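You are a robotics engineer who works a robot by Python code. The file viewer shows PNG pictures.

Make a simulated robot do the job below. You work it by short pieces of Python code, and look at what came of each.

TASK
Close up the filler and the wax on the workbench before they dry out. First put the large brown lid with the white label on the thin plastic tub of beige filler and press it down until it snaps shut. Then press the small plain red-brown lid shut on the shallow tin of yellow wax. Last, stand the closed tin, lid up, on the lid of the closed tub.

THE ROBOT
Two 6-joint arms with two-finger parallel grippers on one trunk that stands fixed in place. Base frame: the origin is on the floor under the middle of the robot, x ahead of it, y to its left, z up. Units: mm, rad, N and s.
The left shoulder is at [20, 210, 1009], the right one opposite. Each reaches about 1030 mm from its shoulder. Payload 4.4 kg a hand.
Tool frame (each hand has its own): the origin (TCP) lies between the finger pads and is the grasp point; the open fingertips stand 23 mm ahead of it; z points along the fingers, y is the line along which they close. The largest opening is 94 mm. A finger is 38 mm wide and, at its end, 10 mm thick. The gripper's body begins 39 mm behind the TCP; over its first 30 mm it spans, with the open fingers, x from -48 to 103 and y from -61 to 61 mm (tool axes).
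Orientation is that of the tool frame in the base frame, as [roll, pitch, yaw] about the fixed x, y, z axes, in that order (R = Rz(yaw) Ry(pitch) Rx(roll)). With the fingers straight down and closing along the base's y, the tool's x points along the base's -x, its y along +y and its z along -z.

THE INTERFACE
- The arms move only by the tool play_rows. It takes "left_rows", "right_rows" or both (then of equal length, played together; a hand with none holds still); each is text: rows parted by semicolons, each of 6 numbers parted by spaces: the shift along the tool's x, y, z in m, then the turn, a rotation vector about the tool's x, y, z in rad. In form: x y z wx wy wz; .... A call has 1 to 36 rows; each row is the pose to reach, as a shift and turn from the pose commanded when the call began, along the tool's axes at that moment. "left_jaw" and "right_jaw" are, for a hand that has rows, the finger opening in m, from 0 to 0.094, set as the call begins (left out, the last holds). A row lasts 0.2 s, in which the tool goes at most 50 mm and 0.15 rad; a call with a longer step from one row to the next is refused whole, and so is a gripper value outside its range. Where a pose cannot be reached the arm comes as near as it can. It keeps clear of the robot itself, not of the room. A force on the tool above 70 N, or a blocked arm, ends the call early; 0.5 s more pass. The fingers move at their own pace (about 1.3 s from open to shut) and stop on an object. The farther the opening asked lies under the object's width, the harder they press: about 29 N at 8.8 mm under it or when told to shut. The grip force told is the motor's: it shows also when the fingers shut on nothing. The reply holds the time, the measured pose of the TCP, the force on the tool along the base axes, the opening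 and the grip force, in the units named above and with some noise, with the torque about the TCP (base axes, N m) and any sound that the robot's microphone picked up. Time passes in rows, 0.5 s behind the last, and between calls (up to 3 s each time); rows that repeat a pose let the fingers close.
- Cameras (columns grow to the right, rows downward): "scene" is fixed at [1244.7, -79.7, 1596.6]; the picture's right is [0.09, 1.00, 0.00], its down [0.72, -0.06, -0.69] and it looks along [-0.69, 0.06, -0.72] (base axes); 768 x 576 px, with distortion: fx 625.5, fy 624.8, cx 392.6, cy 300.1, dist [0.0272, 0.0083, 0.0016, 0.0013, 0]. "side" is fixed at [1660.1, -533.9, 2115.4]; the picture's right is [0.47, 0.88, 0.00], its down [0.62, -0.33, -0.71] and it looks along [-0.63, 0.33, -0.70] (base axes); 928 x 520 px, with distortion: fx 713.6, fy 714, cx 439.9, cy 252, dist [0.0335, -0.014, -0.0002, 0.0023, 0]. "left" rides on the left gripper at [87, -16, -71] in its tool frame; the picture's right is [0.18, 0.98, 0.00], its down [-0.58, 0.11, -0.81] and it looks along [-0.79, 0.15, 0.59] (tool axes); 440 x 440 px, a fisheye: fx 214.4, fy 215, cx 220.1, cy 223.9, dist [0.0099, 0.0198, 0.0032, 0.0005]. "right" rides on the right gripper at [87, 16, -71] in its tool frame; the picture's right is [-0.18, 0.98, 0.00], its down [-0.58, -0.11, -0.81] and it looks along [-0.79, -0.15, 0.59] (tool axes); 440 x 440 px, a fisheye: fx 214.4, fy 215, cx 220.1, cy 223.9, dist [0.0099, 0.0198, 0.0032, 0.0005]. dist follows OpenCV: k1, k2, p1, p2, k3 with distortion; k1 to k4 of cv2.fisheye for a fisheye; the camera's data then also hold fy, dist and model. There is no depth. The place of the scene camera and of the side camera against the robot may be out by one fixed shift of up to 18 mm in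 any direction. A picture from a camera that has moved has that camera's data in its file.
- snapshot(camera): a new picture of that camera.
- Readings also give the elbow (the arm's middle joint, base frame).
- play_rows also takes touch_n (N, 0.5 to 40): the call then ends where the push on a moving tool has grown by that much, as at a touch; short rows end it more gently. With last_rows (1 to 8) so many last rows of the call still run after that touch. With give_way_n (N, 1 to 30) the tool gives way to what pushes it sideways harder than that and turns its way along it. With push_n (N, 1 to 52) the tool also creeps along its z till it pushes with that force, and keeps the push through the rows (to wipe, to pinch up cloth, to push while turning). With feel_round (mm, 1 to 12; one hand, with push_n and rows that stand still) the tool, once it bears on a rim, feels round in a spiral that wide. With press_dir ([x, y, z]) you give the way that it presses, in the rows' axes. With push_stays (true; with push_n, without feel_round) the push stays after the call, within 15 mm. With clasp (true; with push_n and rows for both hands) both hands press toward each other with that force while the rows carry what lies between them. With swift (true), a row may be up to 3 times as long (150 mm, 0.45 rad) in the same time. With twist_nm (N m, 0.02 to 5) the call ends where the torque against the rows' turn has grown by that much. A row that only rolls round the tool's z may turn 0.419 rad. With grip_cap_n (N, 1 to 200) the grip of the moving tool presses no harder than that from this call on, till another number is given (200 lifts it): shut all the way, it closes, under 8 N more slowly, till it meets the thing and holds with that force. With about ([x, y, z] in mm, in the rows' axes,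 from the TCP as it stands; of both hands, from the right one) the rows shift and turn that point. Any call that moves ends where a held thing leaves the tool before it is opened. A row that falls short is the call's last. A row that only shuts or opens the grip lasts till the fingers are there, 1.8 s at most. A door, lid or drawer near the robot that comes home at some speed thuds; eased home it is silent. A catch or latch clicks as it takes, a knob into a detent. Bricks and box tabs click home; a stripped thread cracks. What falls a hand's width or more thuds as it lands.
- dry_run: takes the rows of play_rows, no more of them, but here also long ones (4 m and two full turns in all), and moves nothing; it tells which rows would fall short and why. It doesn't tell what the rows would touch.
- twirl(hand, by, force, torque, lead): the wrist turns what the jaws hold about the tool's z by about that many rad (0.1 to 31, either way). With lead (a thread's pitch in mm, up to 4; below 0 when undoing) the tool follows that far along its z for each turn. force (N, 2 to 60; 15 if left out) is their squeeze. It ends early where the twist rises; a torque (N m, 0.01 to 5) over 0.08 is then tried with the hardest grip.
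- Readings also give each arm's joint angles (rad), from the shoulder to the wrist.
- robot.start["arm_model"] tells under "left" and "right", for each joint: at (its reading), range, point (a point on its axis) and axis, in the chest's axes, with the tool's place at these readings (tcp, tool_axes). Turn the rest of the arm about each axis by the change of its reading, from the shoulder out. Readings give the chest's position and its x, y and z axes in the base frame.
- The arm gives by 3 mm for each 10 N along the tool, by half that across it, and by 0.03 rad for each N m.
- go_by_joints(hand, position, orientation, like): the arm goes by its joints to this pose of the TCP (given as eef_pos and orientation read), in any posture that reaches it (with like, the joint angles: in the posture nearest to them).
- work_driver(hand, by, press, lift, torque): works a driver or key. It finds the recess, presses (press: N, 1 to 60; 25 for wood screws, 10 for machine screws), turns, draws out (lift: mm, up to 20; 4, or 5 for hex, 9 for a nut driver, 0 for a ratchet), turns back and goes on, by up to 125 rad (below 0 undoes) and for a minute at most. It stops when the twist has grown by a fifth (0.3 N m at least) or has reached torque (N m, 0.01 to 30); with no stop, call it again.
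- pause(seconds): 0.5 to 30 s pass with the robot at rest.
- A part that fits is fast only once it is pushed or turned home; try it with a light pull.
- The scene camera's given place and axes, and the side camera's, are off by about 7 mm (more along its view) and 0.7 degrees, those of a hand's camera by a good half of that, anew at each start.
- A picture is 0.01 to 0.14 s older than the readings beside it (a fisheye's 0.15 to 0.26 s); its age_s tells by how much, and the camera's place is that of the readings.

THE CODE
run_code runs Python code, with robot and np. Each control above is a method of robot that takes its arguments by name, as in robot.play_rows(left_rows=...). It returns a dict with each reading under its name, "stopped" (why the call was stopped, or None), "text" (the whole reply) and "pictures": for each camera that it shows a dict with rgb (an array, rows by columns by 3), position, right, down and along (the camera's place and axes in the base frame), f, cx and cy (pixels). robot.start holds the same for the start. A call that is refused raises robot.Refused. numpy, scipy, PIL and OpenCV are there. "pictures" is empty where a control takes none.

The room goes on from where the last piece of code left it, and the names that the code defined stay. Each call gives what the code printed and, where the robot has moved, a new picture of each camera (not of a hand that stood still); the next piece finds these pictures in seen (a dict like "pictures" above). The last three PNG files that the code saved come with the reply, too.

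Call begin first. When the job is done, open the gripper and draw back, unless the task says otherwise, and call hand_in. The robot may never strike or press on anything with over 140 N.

Request:
begin()

```text
The code runs in /workdir/runs/start0.
clock: 0.0
left_eef_pos: [593.4, 207.7, 1210.2]
left_orientation: [-3.14, 0.001, 3.14]
left_contact_force: [0.2, -0.1, -0.5]
left_moment: [0.04, -0.02, 0.05]
left_finger_gap: 93.9
left_finger_force: 0.1
left_joint angles: [-0.339, 0.387, 0.0, 1.524, -0.335, 1.363, 0.429]
left_elbow: [221.5, 286.8, 1426.7]
right_eef_pos: [622.2, -240.3, 1243.0]
right_orientation: [-3.142, 0.0, 3.141]
right_contact_force: [0.2, -0.3, 0.3]
right_moment: [-0.02, 0.02, 0.0]
right_finger_gap: 94.4
right_finger_force: 0.0
right_joint angles: [-0.293, 0.431, 0.0, 1.344, -0.335, 1.478, 0.344]
right_elbow: [241.7, -286.4, 1411.6]
chest position: [-0.5, -0.4, 1009.2]
chest axes: [[1.0, 0.0, 0.0], [0.0, 1.0, 0.0], [0.0, 0.0, 1.0]]
at 0 s; pictures: scene, right, left, side
```

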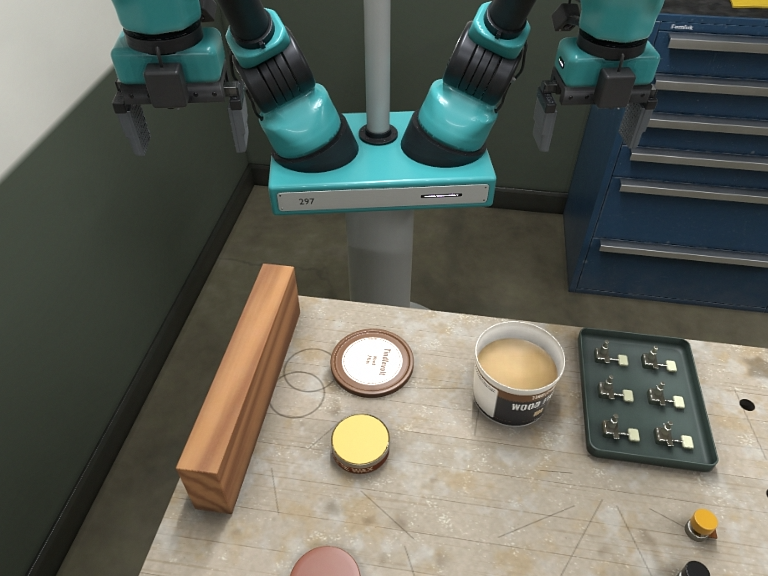

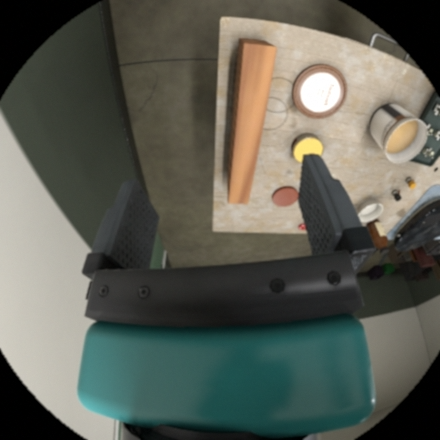

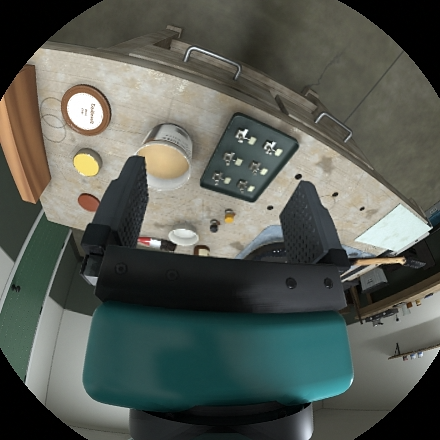

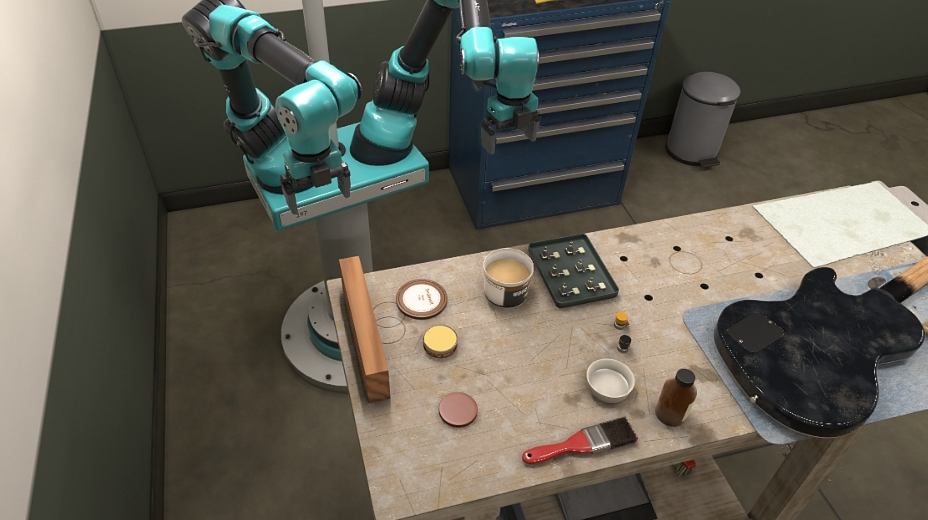

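```python
import cv2, json
from PIL import Image
S=robot.start
print(S.keys())
for k,v in S.items():
    if k not in('pictures',): print(k, v)
for c,p in S['pictures'].items():
    print(c,{k:(v if k!='rgb' else v.shape) for k,v in p.items()})
def crop(p,x0,y0,x1,y1,s,name):
    im=Image.fromarray(np.asarray(p['rgb']).astype(np.uint8)).crop((x0,y0,x1,y1)).resize((int((x1-x0)*s),int((y1-y0)*s)),Image.BICUBIC); im.save(name)
crop(S['pictures']['scene'],280,300,600,576,4,'a.png')
crop(S['pictures']['side'],370,230,570,440,5,'b.png')
```

```text
dict_keys(['stopped', 'text', 'clock', 'left_eef_pos', 'left_orientation', 'left_contact_force', 'left_moment', 'left_finger_gap', 'left_finger_force', 'left_joint angles', 'left_elbow', 'right_eef_pos', 'right_orientation', 'right_contact_force', 'right_moment', 'right_finger_gap', 'right_finger_force', 'right_joint angles', 'right_elbow', 'chest position', 'chest axes', 'pictures', 'arm_model'])
stopped None
text clock: 0.0
left_eef_pos: [593.4, 207.7, 1210.2]
left_orientation: [-3.14, 0.001, 3.14]
left_contact_force: [0.2, -0.1, -0.5]
left_moment: [0.04, -0.02, 0.05]
left_finger_gap: 93.9
left_finger_force: 0.1
left_joint angles: [-0.339, 0.387, 0.0, 1.524, -0.335, 1.363, 0.429]
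left_elbow: [221.5, 286.8, 1426.7]
right_eef_pos: [622.2, -240.3, 1243.0]
right_orientation: [-3.142, 0.0, 3.141]
right_contact_force: [0.2, -0.3, 0.3]
right_moment: [-0.02, 0.02, 0.0]
right_finger_gap: 94.4
right_finger_force: 0.0
right_joint angles: [-0.293, 0.431, 0.0, 1.344, -0.335, 1.478, 0.344]
right_elbow: [241.7, -286.4, 1411.6]
chest position: [-0.5, -0.4, 1009.2]
chest axes: [[1.0, 0.0, 0.0], [0.0, 1.0, 0.0], [0.0, 0.0, 1.0]]
clock 0.0
left_eef_pos [593.4, 207.7, 1210.2]
left_orientation [-3.14, 0.001, 3.14]
left_contact_force [0.2, -0.1, -0.5]
left_moment [0.04, -0.02, 0.05]
left_finger_gap 93.9
left_finger_force 0.1
left_joint angles [-0.339, 0.387, 0.0, 1.524, -0.335, 1.363, 0.429]
left_elbow [221.5, 286.8, 1426.7]
right_eef_pos [622.2, -240.3, 1243.0]
right_orientation [-3.142, 0.0, 3.141]
right_contact_force [0.2, -0.3, 0.3]
right_moment [-0.02, 0.02, 0.0]
right_finger_gap 94.4
right_finger_force 0.0
right_joint angles [-0.293, 0.431, 0.0, 1.344, -0.335, 1.478, 0.344]
right_elbow [241.7, -286.4, 1411.6]
chest position [-0.5, -0.4, 1009.2]
chest axes [[1.0, 0.0, 0.0], [0.0, 1.0, 0.0], [0.0, 0.0, 1.0]]
arm_model {'left': {'at': [-0.33912, 0.38676, 0.0, 1.52315, -0.33528, 1.36258, 0.429], 'range': [[-2.25147, 2.25147], [-1.46608, 2.05949], [0.0, 0.0], [0.03491, 2.56563], [-2.86234, 2.86234], [-2.00713, 2.00713], [-3.00197, 3.00197]], 'point': [[20.0, 148.4, -167.7], [20.0, 209.6, 0.0], [69.9, 237.6, 128.1], [222.2, 285.8, 416.7], [340.4, 246.4, 430.3], [593.9, 207.6, 378.6], [594.0, 207.4, 308.6]], 'axis': [[0.0, 0.3429, 0.9394], [0.3327, 0.8859, -0.3234], [0.0, 0.0, 0.0], [0.3327, 0.8859, -0.3234], [-0.8894, 0.4088, 0.2049], [0.4174, 0.9087, -0.0014], [-0.0011, 0.0021, 1.0]], 'slides': [False, False, False, False, False, False, False], 'tcp': [594.1, 207.2,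 201.6], 'tool_axes': [[-1.0, 0.0016, -0.0011], [0.0016, 1.0, -0.0021], [0.0011, -0.0021, -1.0]]}, 'right': {'at': [-0.29374, 0.43092, 0.0, 1.34338, -0.33563, 1.47794, 0.34366], 'range': [[-2.25147, 2.25147], [-1.46608, 2.05949], [0.0, 0.0], [0.03491, 2.56563], [-2.86234, 2.86234], [-2.00713, 2.00713], [-3.00197, 3.00197]], 'point': [[20.0, -148.4, -167.7], [20.0, -209.6, 0.0], [76.1, -237.4, 125.5], [242.6, -286.2, 406.1], [361.7, -257.9, 433.7], [621.6, -239.8, 410.3], [621.6, -239.8, 340.3]], 'axis': [[0.0, 0.3429, -0.9394], [-0.2896, 0.8991, 0.3282], [0.0, 0.0, 0.0], [-0.2896, 0.8991, 0.3282], [0.9374, 0.3357, -0.0926], [-0.3372, 0.9414, 0.0003], [0.0, 0.0003, -1.0]], 'slides': [False, False, False, False, False, False, False], 'tcp': [621.6, -239.8, 233.3], 'tool_axes': [[-1.0, -0.0003, 0.0], [-0.0003, 1.0, 0.0003], [0.0, 0.0003, -1.0]]}}
scene {'position': array([1244.7,  -79.7, 1596.6]), 'right': array([0.0854, 0.9963, 0.    ]), 'down': array([ 0.7217, -0.0619, -0.6894]), 'along': array([-0.6869,  0.0589, -0.7244]), 'f': 625.5, 'cx': 392.6, 'cy': 300.1, 'fy': 624.8, 'dist': array([0.0272, 0.0083, 0.0016, 0.0013, 0.    ]), 'model': 'radial', 'age_s': 0.105, 'rgb': (576, 768, 3)}
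right {'position': array([ 533.9, -223. , 1314. ]), 'right': array([1.837e-01, 9.830e-01, 6.000e-04]), 'down': array([ 0.582 , -0.1093,  0.8059]), 'along': array([ 0.7921, -0.1477, -0.5922]), 'f': 214.4, 'cx': 220.1, 'cy': 223.9, 'fy': 215.0, 'dist': array([0.0099, 0.0198, 0.0032, 0.0005]), 'model': 'fisheye', 'age_s': 0.196, 'rgb': (440, 440, 3)}
left {'position': array([ 507.4,  191.1, 1282.8]), 'right': array([-0.1825,  0.9832, -0.0036]), 'down': array([0.5805, 0.1107, 0.8067]), 'along': array([ 0.7935,  0.1452, -0.591 ]), 'f': 214.4, 'cx': 220.1, 'cy': 223.9, 'fy': 215.0, 'dist': array([0.0099, 0.0198, 0.0032, 0.0005]), 'model': 'fisheye', 'age_s': 0.217, 'rgb': (440, 440, 3)}
side {'position': array([1660.1, -533.9, 2115.4]), 'right': array([0.4674, 0.884 , 0.    ]), 'down': array([ 0.6183, -0.3269, -0.7147]), 'along': array([-0.6319,  0.3341, -0.6994]), 'f': 713.6, 'cx': 439.9, 'cy': 252.0, 'fy': 714.0, 'dist': array([ 0.0335, -0.014 , -0.0002,  0.0023,  0.    ]), 'model': 'radial', 'age_s': 0.079, 'rgb': (520, 928, 3)}
at 0 s; pictures: a.png, b.png
```

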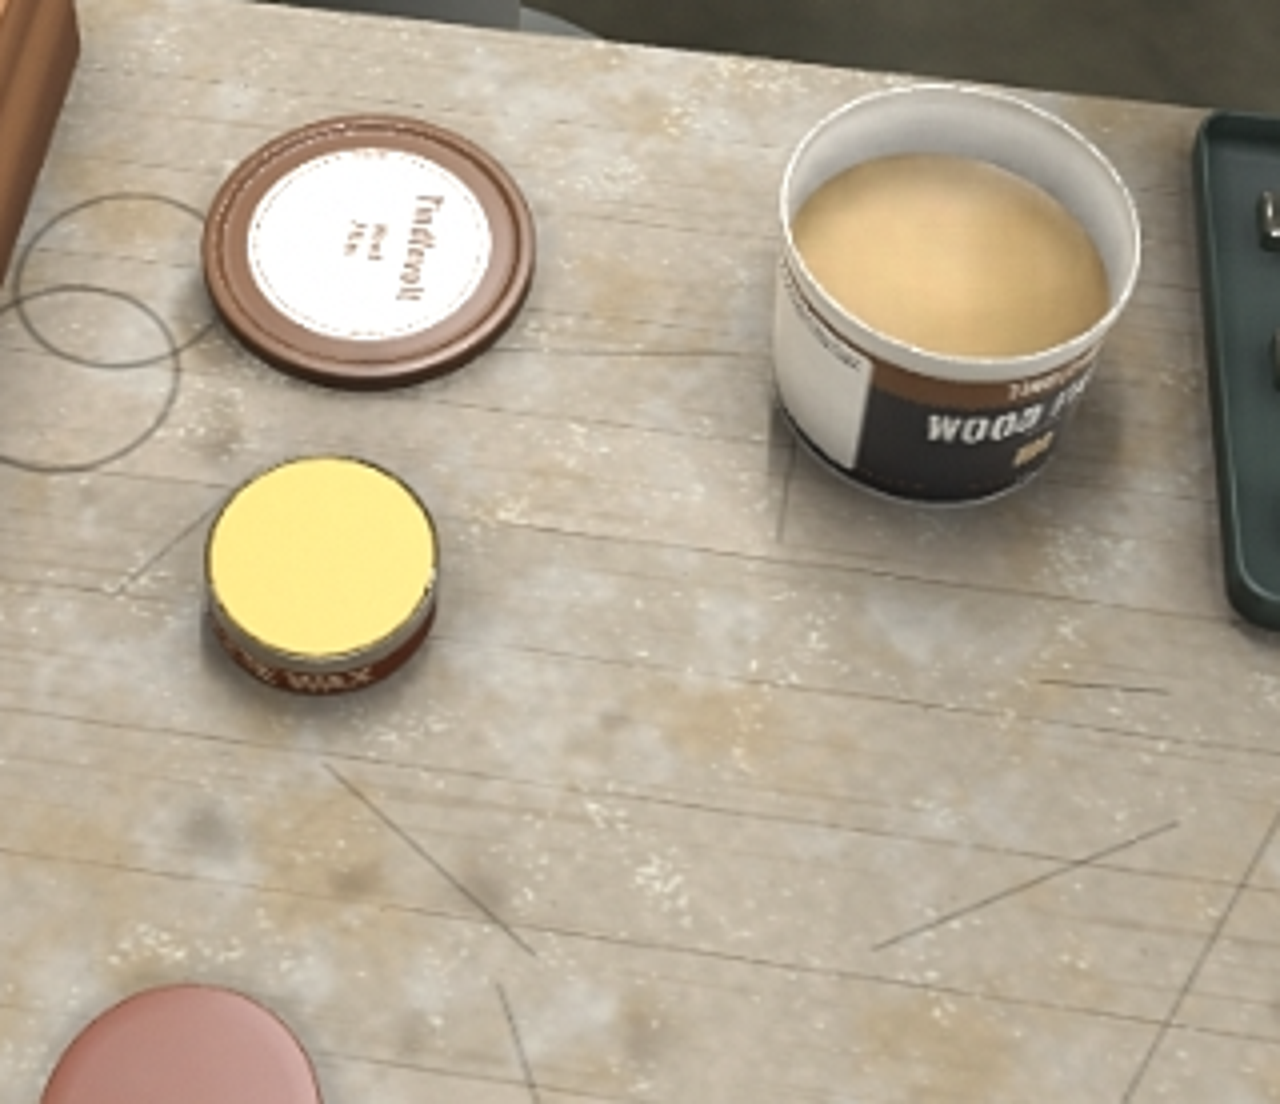

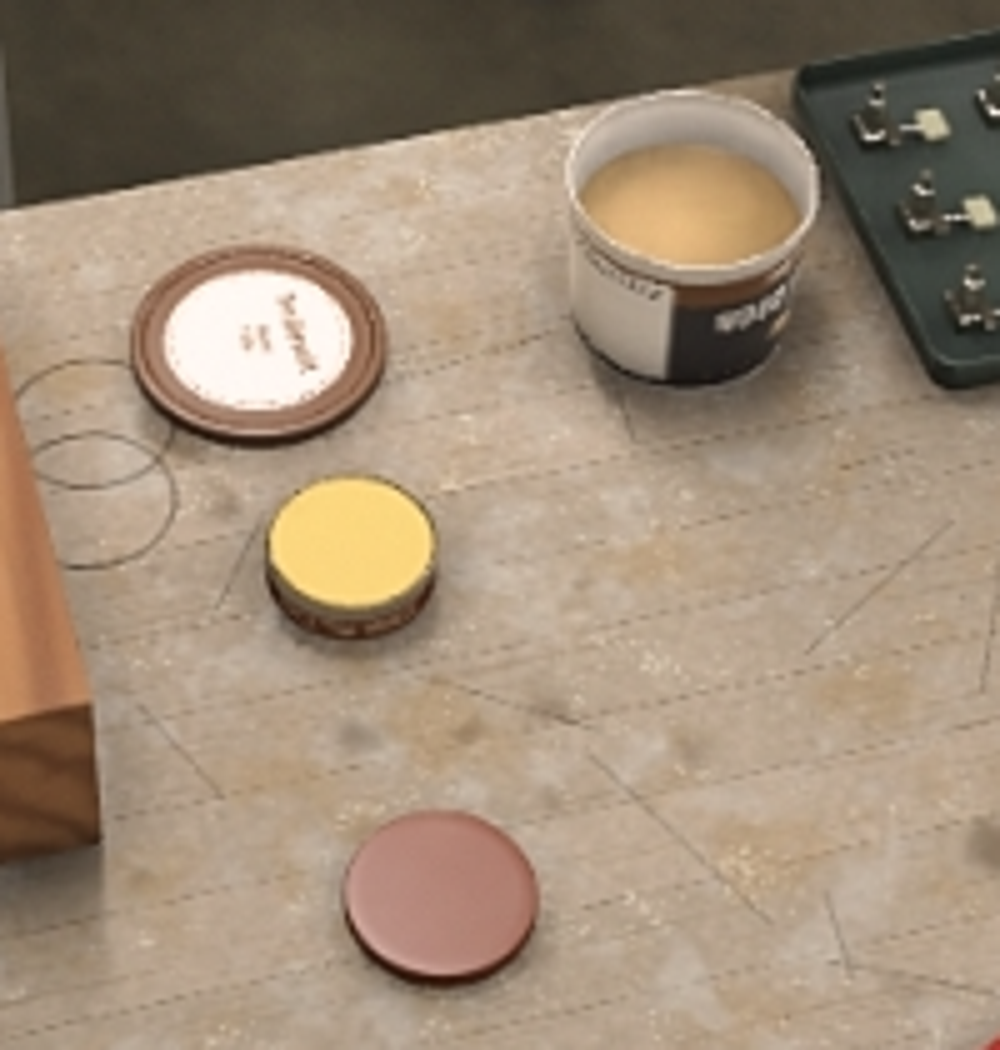

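```python
from scipy.spatial.transform import Rotation as Rot
from scipy.optimize import least_squares
def KD(p):
    return np.array([[p['f'],0,p['cx']],[0,p['fy'],p['cy']],[0,0,1.]]), np.array(p['dist'],float)
def RC(p):
    M=np.array([p['right'],p['down'],p['along']],float); u,s,vt=np.linalg.svd(M); return u@vt
def ray(p,uv):
    K,D=KD(p); uv=np.array(uv,float).reshape(-1,1,2)
    if p['model']=='fisheye':
        x=(uv[:,0,0]-K[0,2])/K[0,0]; y=(uv[:,0,1]-K[1,2])/K[1,1]; td=np.hypot(x,y); t=td.copy()
        for i in range(20):
            f=t*(1+D[0]*t**2+D[1]*t**4+D[2]*t**6+D[3]*t**8)-td
            t-=f/(1+3*D[0]*t**2+5*D[1]*t**4+7*D[2]*t**6+9*D[3]*t**8)
        s=np.sin(t)/np.maximum(td,1e-9); d=np.c_[x*s,y*s,np.cos(t)]
    else:
        n=cv2.undistortPoints(uv,K,D).reshape(-1,2); d=np.c_[n,np.ones(len(n))]; d/=np.linalg.norm(d,axis=1)[:,None]
    return d@RC(p)
def proj(p,X):
    K,D=KD(p); X=np.array(X,float).reshape(-1,3); c=(X-p['position'])@RC(p).T
    if p['model']=='fisheye':
        r=np.hypot(c[:,0],c[:,1]); t=np.arctan2(r,c[:,2]); td=t*(1+D[0]*t**2+D[1]*t**4+D[2]*t**6+D[3]*t**8)
        return np.c_[K[0,0]*td*c[:,0]/np.maximum(r,1e-9)+K[0,2],K[1,1]*td*c[:,1]/np.maximum(r,1e-9)+K[1,2]]
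    return cv2.projectPoints(c,np.zeros(3),np.zeros(3),K,D)[0].reshape(-1,2)
def onz(p,uv,z):
    d=ray(p,uv); return p['position']+d*((z-p['position'][2])/d[:,2])[:,None]
def tri(obs):
    A=np.zeros((3,3));b=np.zeros(3)
    for p,uv in obs:
        d=ray(p,uv)[0]; M=np.eye(3)-np.outer(d,d); A+=M; b+=M@p['position']
    X=np.linalg.solve(A,b); return X,[np.round(proj(p,X)[0]-uv,1) for p,uv in obs]
np.set_printoptions(precision=2,suppress=True,linewidth=160)
P0=S['pictures']
print('biglid',tri([(P0['scene'],(372,360.5)),(P0['side'],(421.5,297.5)),(P0['right'],(320,91)),(P0['left'],(86,110))]))
print('tin',tri([(P0['scene'],(360,439)),(P0['side'],(440,338)),(P0['right'],(309,149)),(P0['left'],(87,163))]))
print('slid',tri([(P0['side'],(458,408)),(P0['right'],(286,197)),(P0['left'],(89,203))]))
print('tub',tri([(P0['scene'],(519.5,356)),(P0['side'],(508.5,266)),(P0['right'],(405,141)),(P0['left'],(163,165))]))
crop(P0['right'],200,0,440,240,4,'a.png');crop(P0['left'],0,40,240,280,4,'b.png')
```

```text
biglid (array([688.86, -56.7 , 901.04]), [array([ 3.3, -6.2]), array([4.3, 3.5]), array([-2.6,  0.1]), array([-3.4, -1.3])])
tin (array([821.36, -78.37, 914.95]), [array([ 4.8, -7.8]), array([4.9, 3.4]), array([-3.2, -0.2]), array([-2.9, -0.4])])
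slid (array([ 979.75, -122.11,  908.99]), [array([ 5.3, -0.4]), array([-1.2, -1.1]), array([-2.4, -0.2])])
tub (array([757.58, 125.65, 980.53]), [array([ 2. , -8.1]), array([4.1, 2.9]), array([-1.8, -1.6]), array([-3.3,  0.1])])
at 0 s; pictures: a.png, b.png
```

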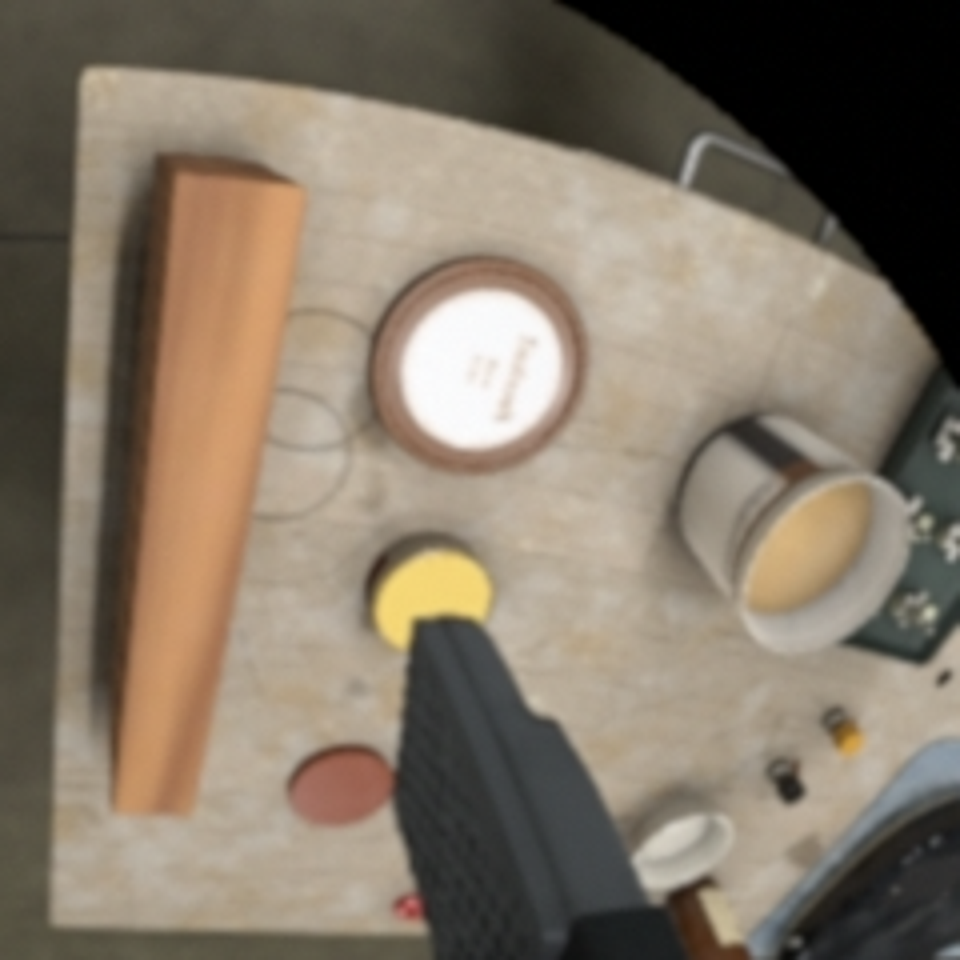

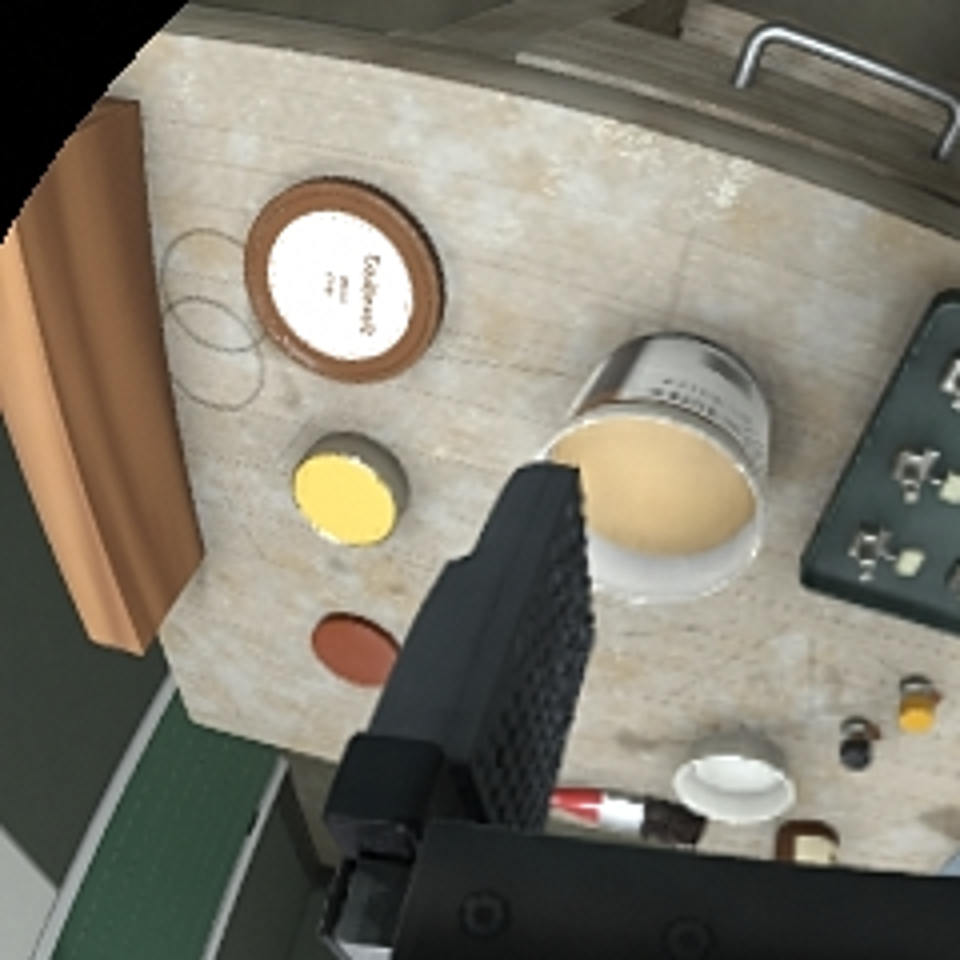

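```python
def circfit(X):
    A=np.c_[2*X[:,0],2*X[:,1],np.ones(len(X))]; b=(X[:,:2]**2).sum(1); s=np.linalg.lstsq(A,b,rcond=None)[0]
    r=np.sqrt(s[2]+s[0]**2+s[1]**2); return s[:2],r,np.std(np.hypot(X[:,0]-s[0],X[:,1]-s[1]))
sc=P0['scene']
f=lambda L:np.array(L)/4+[280,300]-0.5
print('biglid',circfit(onz(sc,f([(203,250),(370,115),(536,250),(370,375)]),901)))
print('tub',circfit(onz(sc,f([(780,215),(950,85),(1140,240),(965,362)]),980)))
print('tin',circfit(onz(sc,f([(205,555),(325,455),(439,555),(320,662)]),915)))
f2=lambda L:np.array(L)/5+[370,230]-0.5
sd=P0['side']
print('slid',circfit(onz(sd,f2([(344,895),(442,810),(540,895),(442,976)]),900)))
print('tin',circfit(onz(sd,f2([(266,542),(352,475),(438,542),(352,611)]),915)))
print('biglid',circfit(onz(sd,f2([(131,338),(258,243),(387,338),(258,435)]),901)))
print('tub',circfit(onz(sd,f2([(566,178),(690,89),(820,178),(695,269)]),980)))
print('edge',onz(sc,[(302,296),(450,312),(580,327),(760,345)],890))
print('edge side',onz(sc,[(180,480),(140,574)],890))
print('block',onz(sc,[(299,314),(232,512),(193,508)],890))
fr=lambda L:np.array(L)/4+[200,0]-0.5
print(onz(P0['right'],fr([(85,68),(300,88),(600,152),(860,265),(52,922)]),890))
```

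```text
biglid (array([697.3 , -61.96]), np.float64(58.20081676348169), np.float64(0.3697413381014266))
tub (array([766.17, 120.66]), np.float64(55.71733420618008), np.float64(0.07510638259464156))
tin (array([830.89, -84.88]), np.float64(36.39027270464103), np.float64(0.09292158897110597))
slid (array([ 970.07, -128.8 ]), np.float64(38.71854401341393), np.float64(0.2520843228154898))
tin (array([807.84, -83.35]), np.float64(36.9205896700867), np.float64(0.09531173035826396))
biglid (array([672.5 , -59.85]), np.float64(58.72254850894426), np.float64(0.19301558813498743))
tub (array([741.68, 123.77]), np.float64(56.505001648549815), np.float64(0.09399594511933448))
edge [[ 553.61 -163.16  890.  ]
 [ 607.24   63.14  890.  ]
 [ 653.69  251.74  890.  ]
 [ 708.57  498.39  890.  ]]
edge side [[ 854.13 -306.5   890.  ]
 [ 962.58 -332.8   890.  ]]
block [[ 591.63 -167.17  890.  ]
 [ 900.89 -239.68  890.  ]
 [ 891.74 -285.85  890.  ]]
[[ 533.08 -221.49  890.  ]
 [ 552.87 -132.93  890.  ]
 [ 581.11    8.9   890.  ]
 [ 622.51  179.66  890.  ]
 [1131.31 -361.27  890.  ]]
at 0 s; pictures: none, as the robot has not moved
```

```python
LOG=[]  # (cam, pic, tcp pos, R)
last={'r':S}
def Rof(o): return Rot.from_euler('xyz',o).as_matrix()
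def pose(h,r=None):
    r=r or last['r']; return np.array(r[h+'_eef_pos'],float),Rof(r[h+'_orientation'])
def Rdown(psi=0,tilt=0,roll=0):
    return Rot.from_euler('z',psi).as_matrix()@np.diag([-1.,1,-1])@Rot.from_euler('y',tilt).as_matrix()@Rot.from_euler('x',roll).as_matrix()
CMD={h:pose(h) for h in('left','right')}
def rows_for(h,wps):
    p0,R0=CMD[h]; out=[]
    for p,R in wps:
        out.append(' '.join('%.5f'%v for v in np.r_[R0.T@(np.array(p)-p0)/1000,Rot.from_matrix(R0.T@R).as_rotvec()]))
    return '; '.join(out)
def interp(p0,R0,p1,R1,n,ease=True):
    w=Rot.from_matrix(R0.T@R1).as_rotvec(); o=[]
    for i in range(1,n+1):
        s=i/n
        if ease: s=0.5*s+0.5*(0.5-0.5*np.cos(np.pi*s))
        o.append((p0+(np.array(p1,float)-p0)*s,R0@Rot.from_rotvec(w*s).as_matrix()))
    return o
def nsteps(h,p,R,step,astep):
    p0,R0=CMD[h]; return max(1,int(np.ceil(max(np.linalg.norm(np.array(p)-p0)/step,Rot.from_matrix(R0.T@R).magnitude()/astep))))
def brief(r,hs=('left','right')):
    for h in hs:
        print(h,'pos',r[h+'_eef_pos'],'ori',r[h+'_orientation'],'F',r[h+'_contact_force'],'M',r[h+'_moment'],'gap',r[h+'_finger_gap'],'gf',r[h+'_finger_force'])
    ex=[l for l in r['text'].split('\n') if not l.startswith(('left_','right_','chest','clock'))]
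    print('  t',r['clock'],'stopped',r['stopped'],ex)
def play(wps,quiet=False,**kw):
    a={h+'_rows':rows_for(h,w) for h,w in wps.items()}
    r=robot.play_rows(**a,**kw); last['r']=r
    for h,w in wps.items():
        if r['stopped'] or 'push_n' in kw or 'give_way_n' in kw: CMD[h]=pose(h,r)
        else: CMD[h]=(np.array(w[-1][0],float),w[-1][1])
    if not quiet: brief(r,list(wps))
    return r
def go(step=30,astep=0.1,hold=1,ease=True,**kw):
    T={h:kw.pop(h) for h in('left','right') if h in kw}
    T={h:(np.array(t[0],float),CMD[h][1] if t[1] is None else t[1]) for h,t in T.items()}
    n=max(nsteps(h,*t,step,astep) for h,t in T.items())
    W={h:interp(*CMD[h],*t,n,ease)+[t]*hold for h,t in T.items()}
    N=n+hold
    for i in range(0,N,36):
        r=play({h:w[i:i+36] for h,w in W.items()},**kw)
        if r['stopped']: break
    return r
def snap(c,tag=''):
    r=robot.snapshot(camera=c); p=r['pictures'][c]; p['cam']=c; p['tag']=tag
    if c in CMD:
        p['tcp']=pose(c,r if (c+'_eef_pos') in r else None); p['cmd']=CMD[c]
    LOG.append(p); return p
r=go(right=((700,-58,1030),Rdown(0)))
p=snap('right'); print(p['position'],p['tcp'])
crop(p,100,0,340,240,4,'a.png')
```

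```text
right pos [697.8, -57.7, 1030.1] ori [-3.142, 0.0, 3.141] F [0.2, -0.5, -0.6] M [0.0, -0.02, -0.02] gap 94.4 gf 0.1
  t 2.5 stopped None ["right joints allow a turn about the tool's z of: [2.443, -3.491]"]
[ 610.8  -42.3 1101.3] (array([ 697.8,  -57.7, 1030.1]), array([[-1.,  0.,  0.],
       [ 0.,  1.,  0.],
       [ 0.,  0., -1.]]))
at 2 s; pictures: scene, right, side, a.png
```

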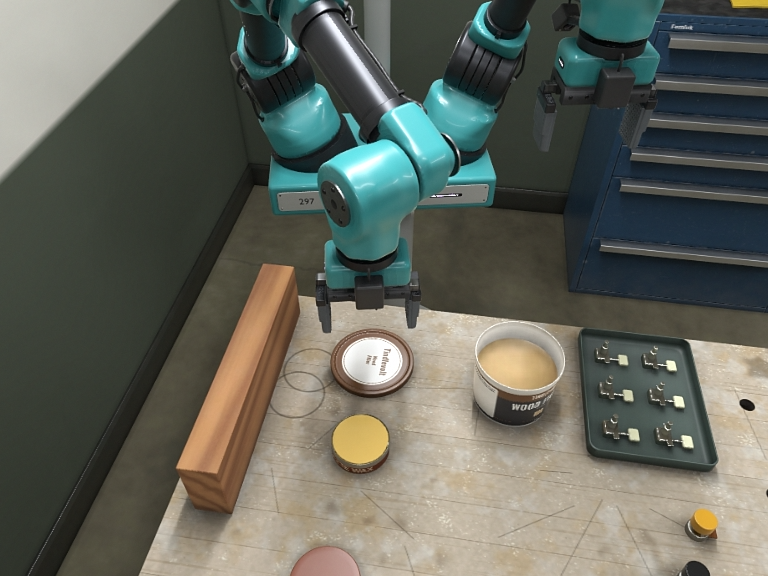

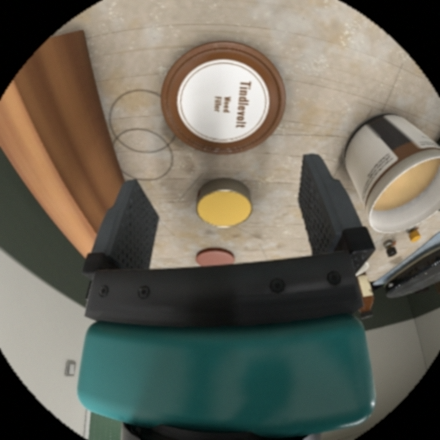

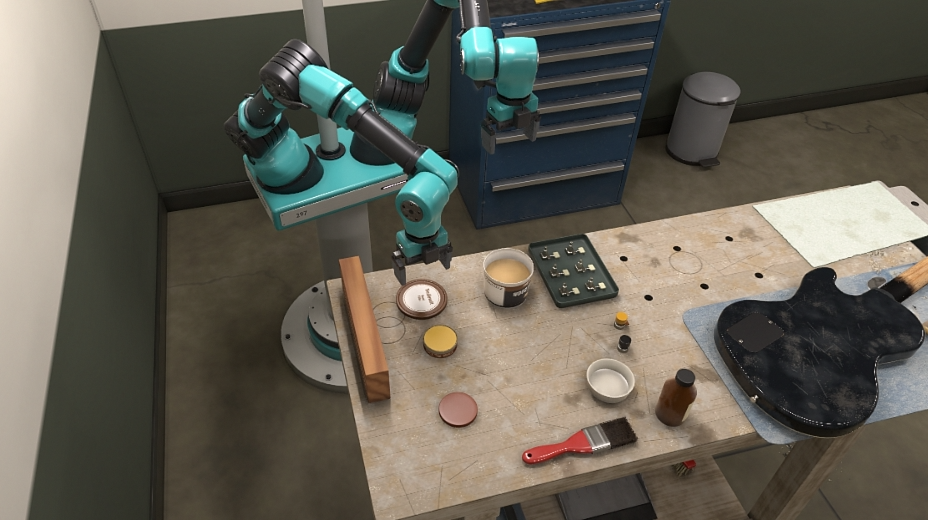

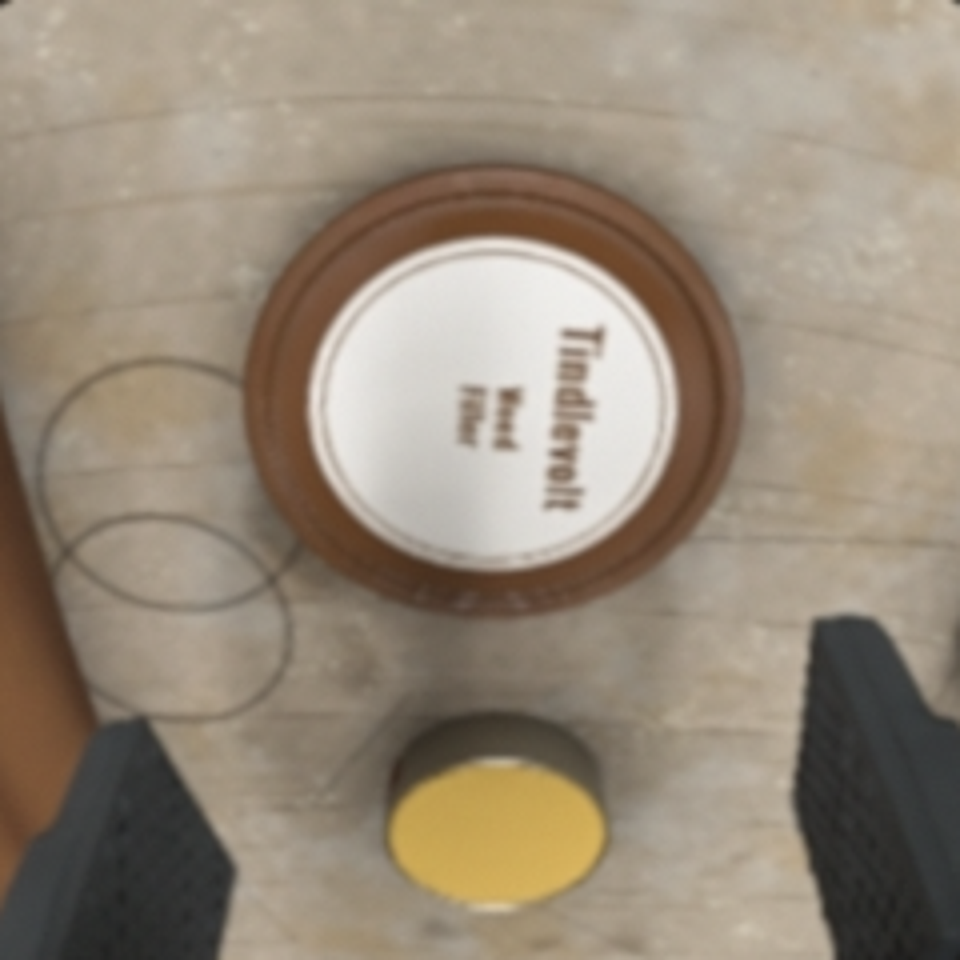

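```python
views=[((770,-58,1040),Rdown(0)),((800,0,1060),Rdown(0,-0.35)),((760,-40,1040),Rdown(0.8)),((760,-20,1050),Rdown(1.57,-0.2)),((800,-60,1040),Rdown(-0.7)),((900,-90,1030),Rdown(0,-0.2))]
for v in views:
    r=go(right=v,hold=2,quiet=True); p=snap('right'); print(v[0],p['tcp'][0],Rot.from_matrix(v[1].T@p['tcp'][1]).as_rotvec()*1000,r['stopped'])
    snap('scene');snap('side')
ims=[np.asarray(p['rgb']) for p in LOG if p['cam']=='right'][1:]
Image.fromarray(np.vstack([np.hstack(ims[:3]),np.hstack(ims[3:6])]).astype(np.uint8)).save('a.png')
```

```text
(770, -58, 1040) [ 769.5  -59.9 1040.2] [-0.41  1.    0.59] None
(800, 0, 1060) [ 799.7   -0.7 1061. ] [-1.45  5.    0.39] None
(760, -40, 1040) [ 758.8  -39.3 1038.9] [ 1.59 -2.   -0.59] None
(760, -20, 1050) [ 759.   -19.4 1049.2] [1.67 2.   0.4 ] None
(800, -60, 1040) [ 799.7  -58.9 1038.3] [ 3.59 -0.   -0.41] None
(900, -90, 1030) [ 851.9  -74.9 1034.1] [ 31.54  89.16 323.69] None
at 16 s; pictures: scene, right, side, a.png
```

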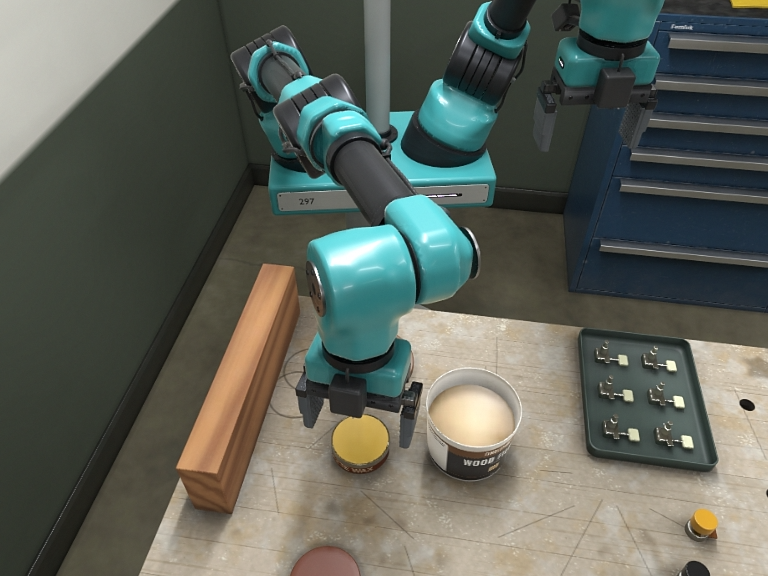

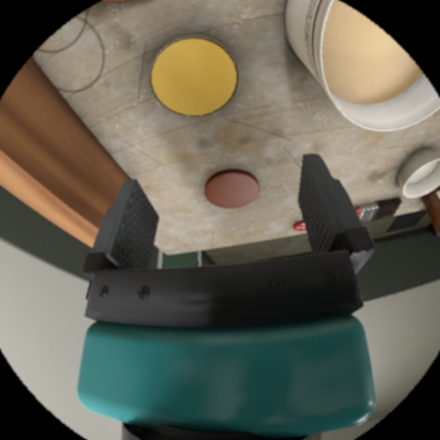

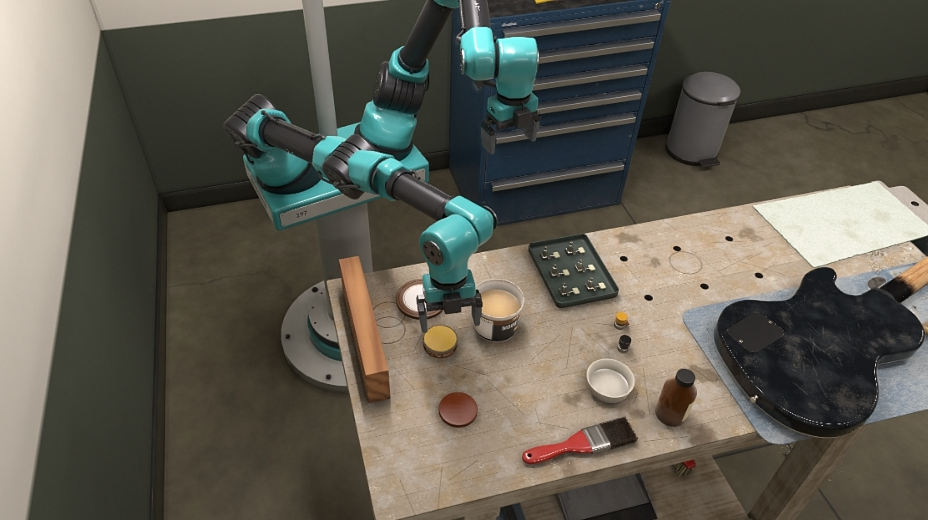

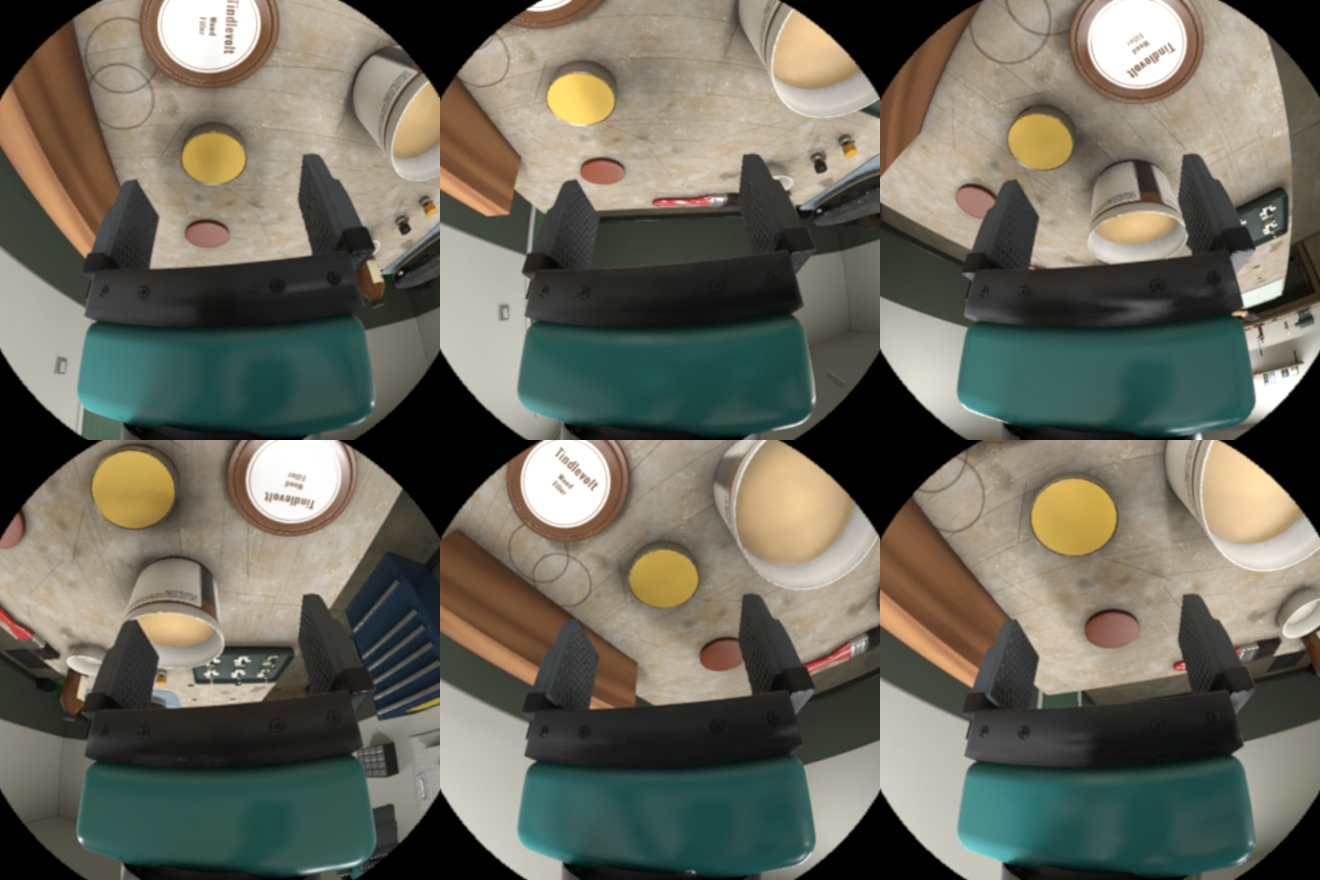

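```python
print(last['r']['text'])
CMD['right']=pose('right')
ims=[np.asarray(p['rgb'])[100:520,250:650] for p in LOG if p['cam']=='scene']
Image.fromarray(np.vstack([np.hstack(ims[:3]),np.hstack(ims[3:6])]).astype(np.uint8)).save('a.png')
ims=[cv2.resize(np.asarray(p['rgb'])[130:400,340:620],None,fx=1.6,fy=1.6,interpolation=cv2.INTER_CUBIC) for p in LOG if p['cam']=='side']
Image.fromarray(np.vstack([np.hstack(ims[:3]),np.hstack(ims[3:6])]).astype(np.uint8)).save('b.png')
```

```text
clock: 16.0
left_eef_pos: [593.3, 207.7, 1210.2]
left_orientation: [-3.14, 0.001, 3.14]
left_contact_force: [-0.2, 0.4, 0.4]
left_moment: [0.0, 0.0, 0.02]
left_finger_gap: 93.9
left_finger_force: 0.0
left_joint angles: [-0.339, 0.387, 0.0, 1.524, -0.335, 1.363, 0.429]
left_elbow: [221.5, 286.8, 1426.7]
right_eef_pos: [851.9, -74.9, 1034.1]
right_orientation: [3.123, 0.107, 2.815]
right_contact_force: [-0.1, -0.3, -0.9]
right_moment: [-0.02, 0.0, -0.02]
right_finger_gap: 94.4
right_finger_force: 0.0
right_joint angles: [-0.318, 1.3, 0.0, 0.3, -0.382, 1.553, 0.632]
right_elbow: [457.2, -106.4, 1137.2]
right hand out of reach, approached as far as the arm can: row 5 (row 5: the arm is stretched; short by 13.0 mm and 0.087 rad)
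right joints allow a turn about the tool's z of: [2.269, -3.665]
chest position: [-0.5, -0.4, 1009.2]
chest axes: [[1.0, 0.0, 0.0], [0.0, 1.0, 0.0], [0.0, 0.0, 1.0]]
at 16 s; pictures: a.png, b.png
```

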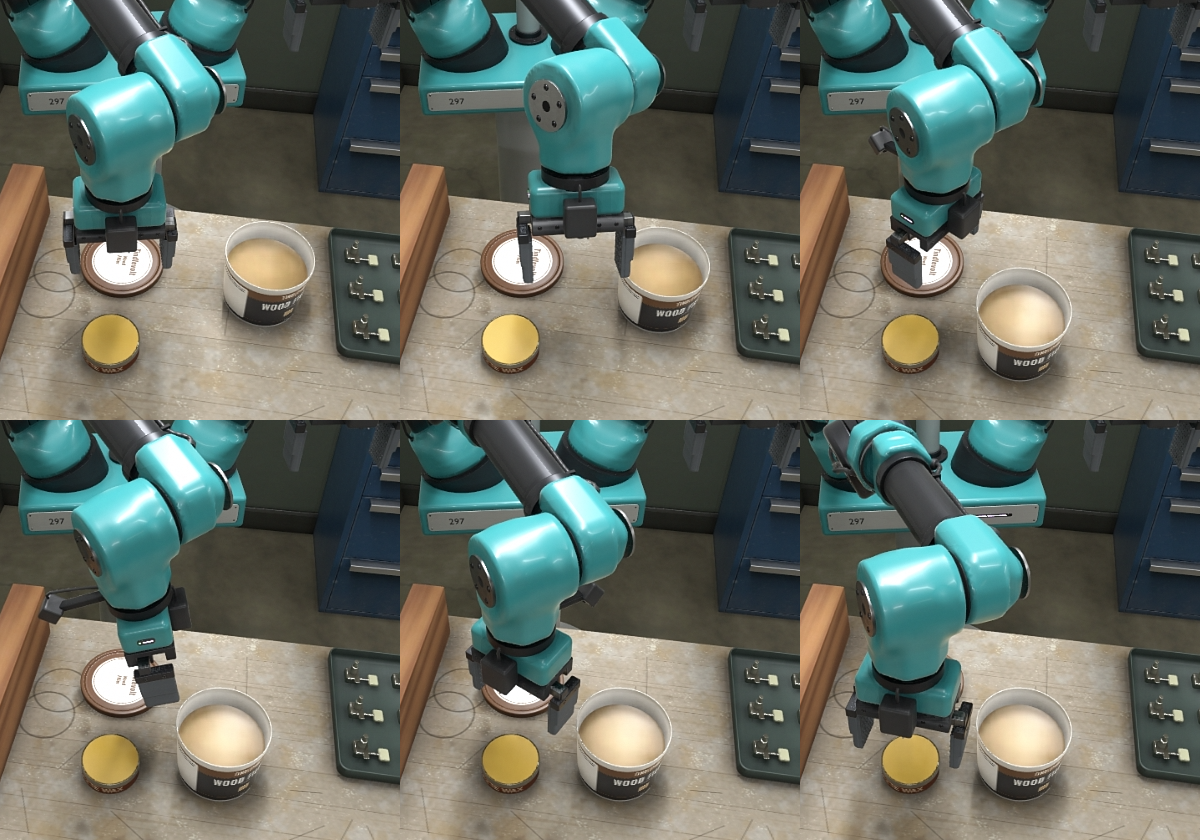

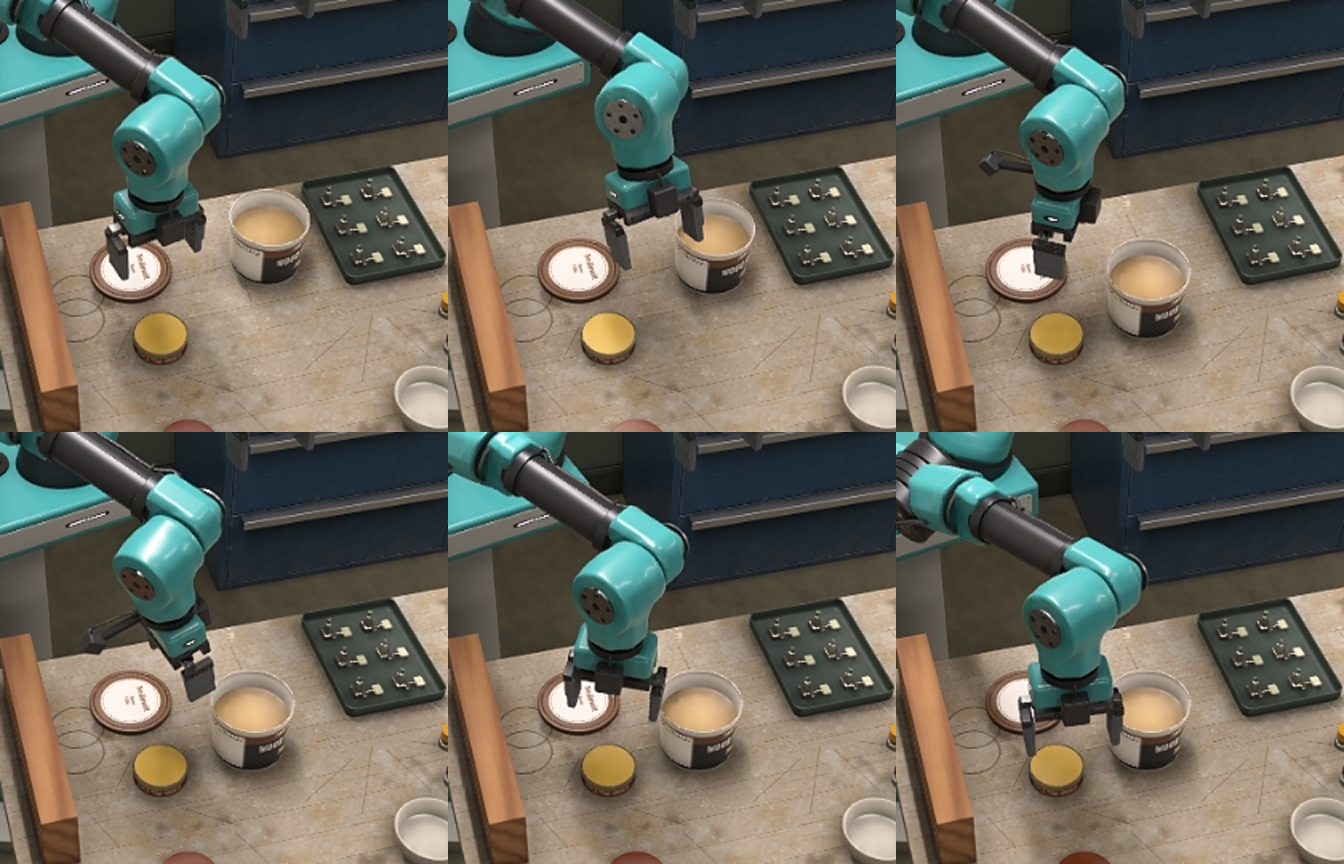

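```python
r=go(right=((780,-100,1100),Rdown(0)),hold=2,quiet=True); p=snap('right'); print(p['tcp'][0])
r=go(right=((620,-260,1150),Rdown(0)),hold=2); snap('right')
views=[((780,70,1090),Rdown(0)),((830,60,1080),Rdown(0,-0.15)),((780,20,1060),Rdown(-0.8)),((770,20,1060),Rdown(-1.57,-0.1)),((700,-20,1040),Rdown(-0.3)),((760,40,1070),Rdown(0.7,0.1))]
for v in views:
    r=go(left=v,hold=2,quiet=True); p=snap('left'); print(v[0],p['tcp'][0],Rot.from_matrix(v[1].T@p['tcp'][1]).as_rotvec()*1000,r['stopped'],'reach' in r['text'])
    if 'reach' in r['text']: CMD['left']=pose('left')
    snap('scene');snap('side')
ims=[np.asarray(p['rgb']) for p in LOG if p['cam']=='left']
Image.fromarray(np.vstack([np.hstack(ims[:3]),np.hstack(ims[3:6])]).astype(np.uint8)).save('a.png')
```

```text
[ 781.4 -102.5 1098.9]
right pos [621.8, -260.6, 1149.0] ori [-3.14, 0.007, -3.139] F [-0.1, -0.7, -0.2] M [0.03, 0.02, 0.03] gap 94.4 gf 0.1
  t 19.5 stopped None ["right joints allow a turn about the tool's z of: [2.618, -3.316]"]
(780, 70, 1090) [ 782.1   68.8 1092. ] [1.59 1.   1.59] None False
(830, 60, 1080) [ 832.2   60.  1082.5] [1.98 0.   2.56] None False
(780, 20, 1060) [ 780.2   20.3 1062.5] [ 1.59 -1.    1.59] None False
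(770, 20, 1060) [ 771.4   20.7 1060. ] [-3.34  1.    2.58] None False
(700, -20, 1040) [ 700.3  -21.9 1040.2] [0.59 0.   2.59] None False
(760, 40, 1070) [ 760.8   39.4 1069.6] [1.55 3.   0.4 ] None False
at 33 s; pictures: scene, right, left, side, a.png
```

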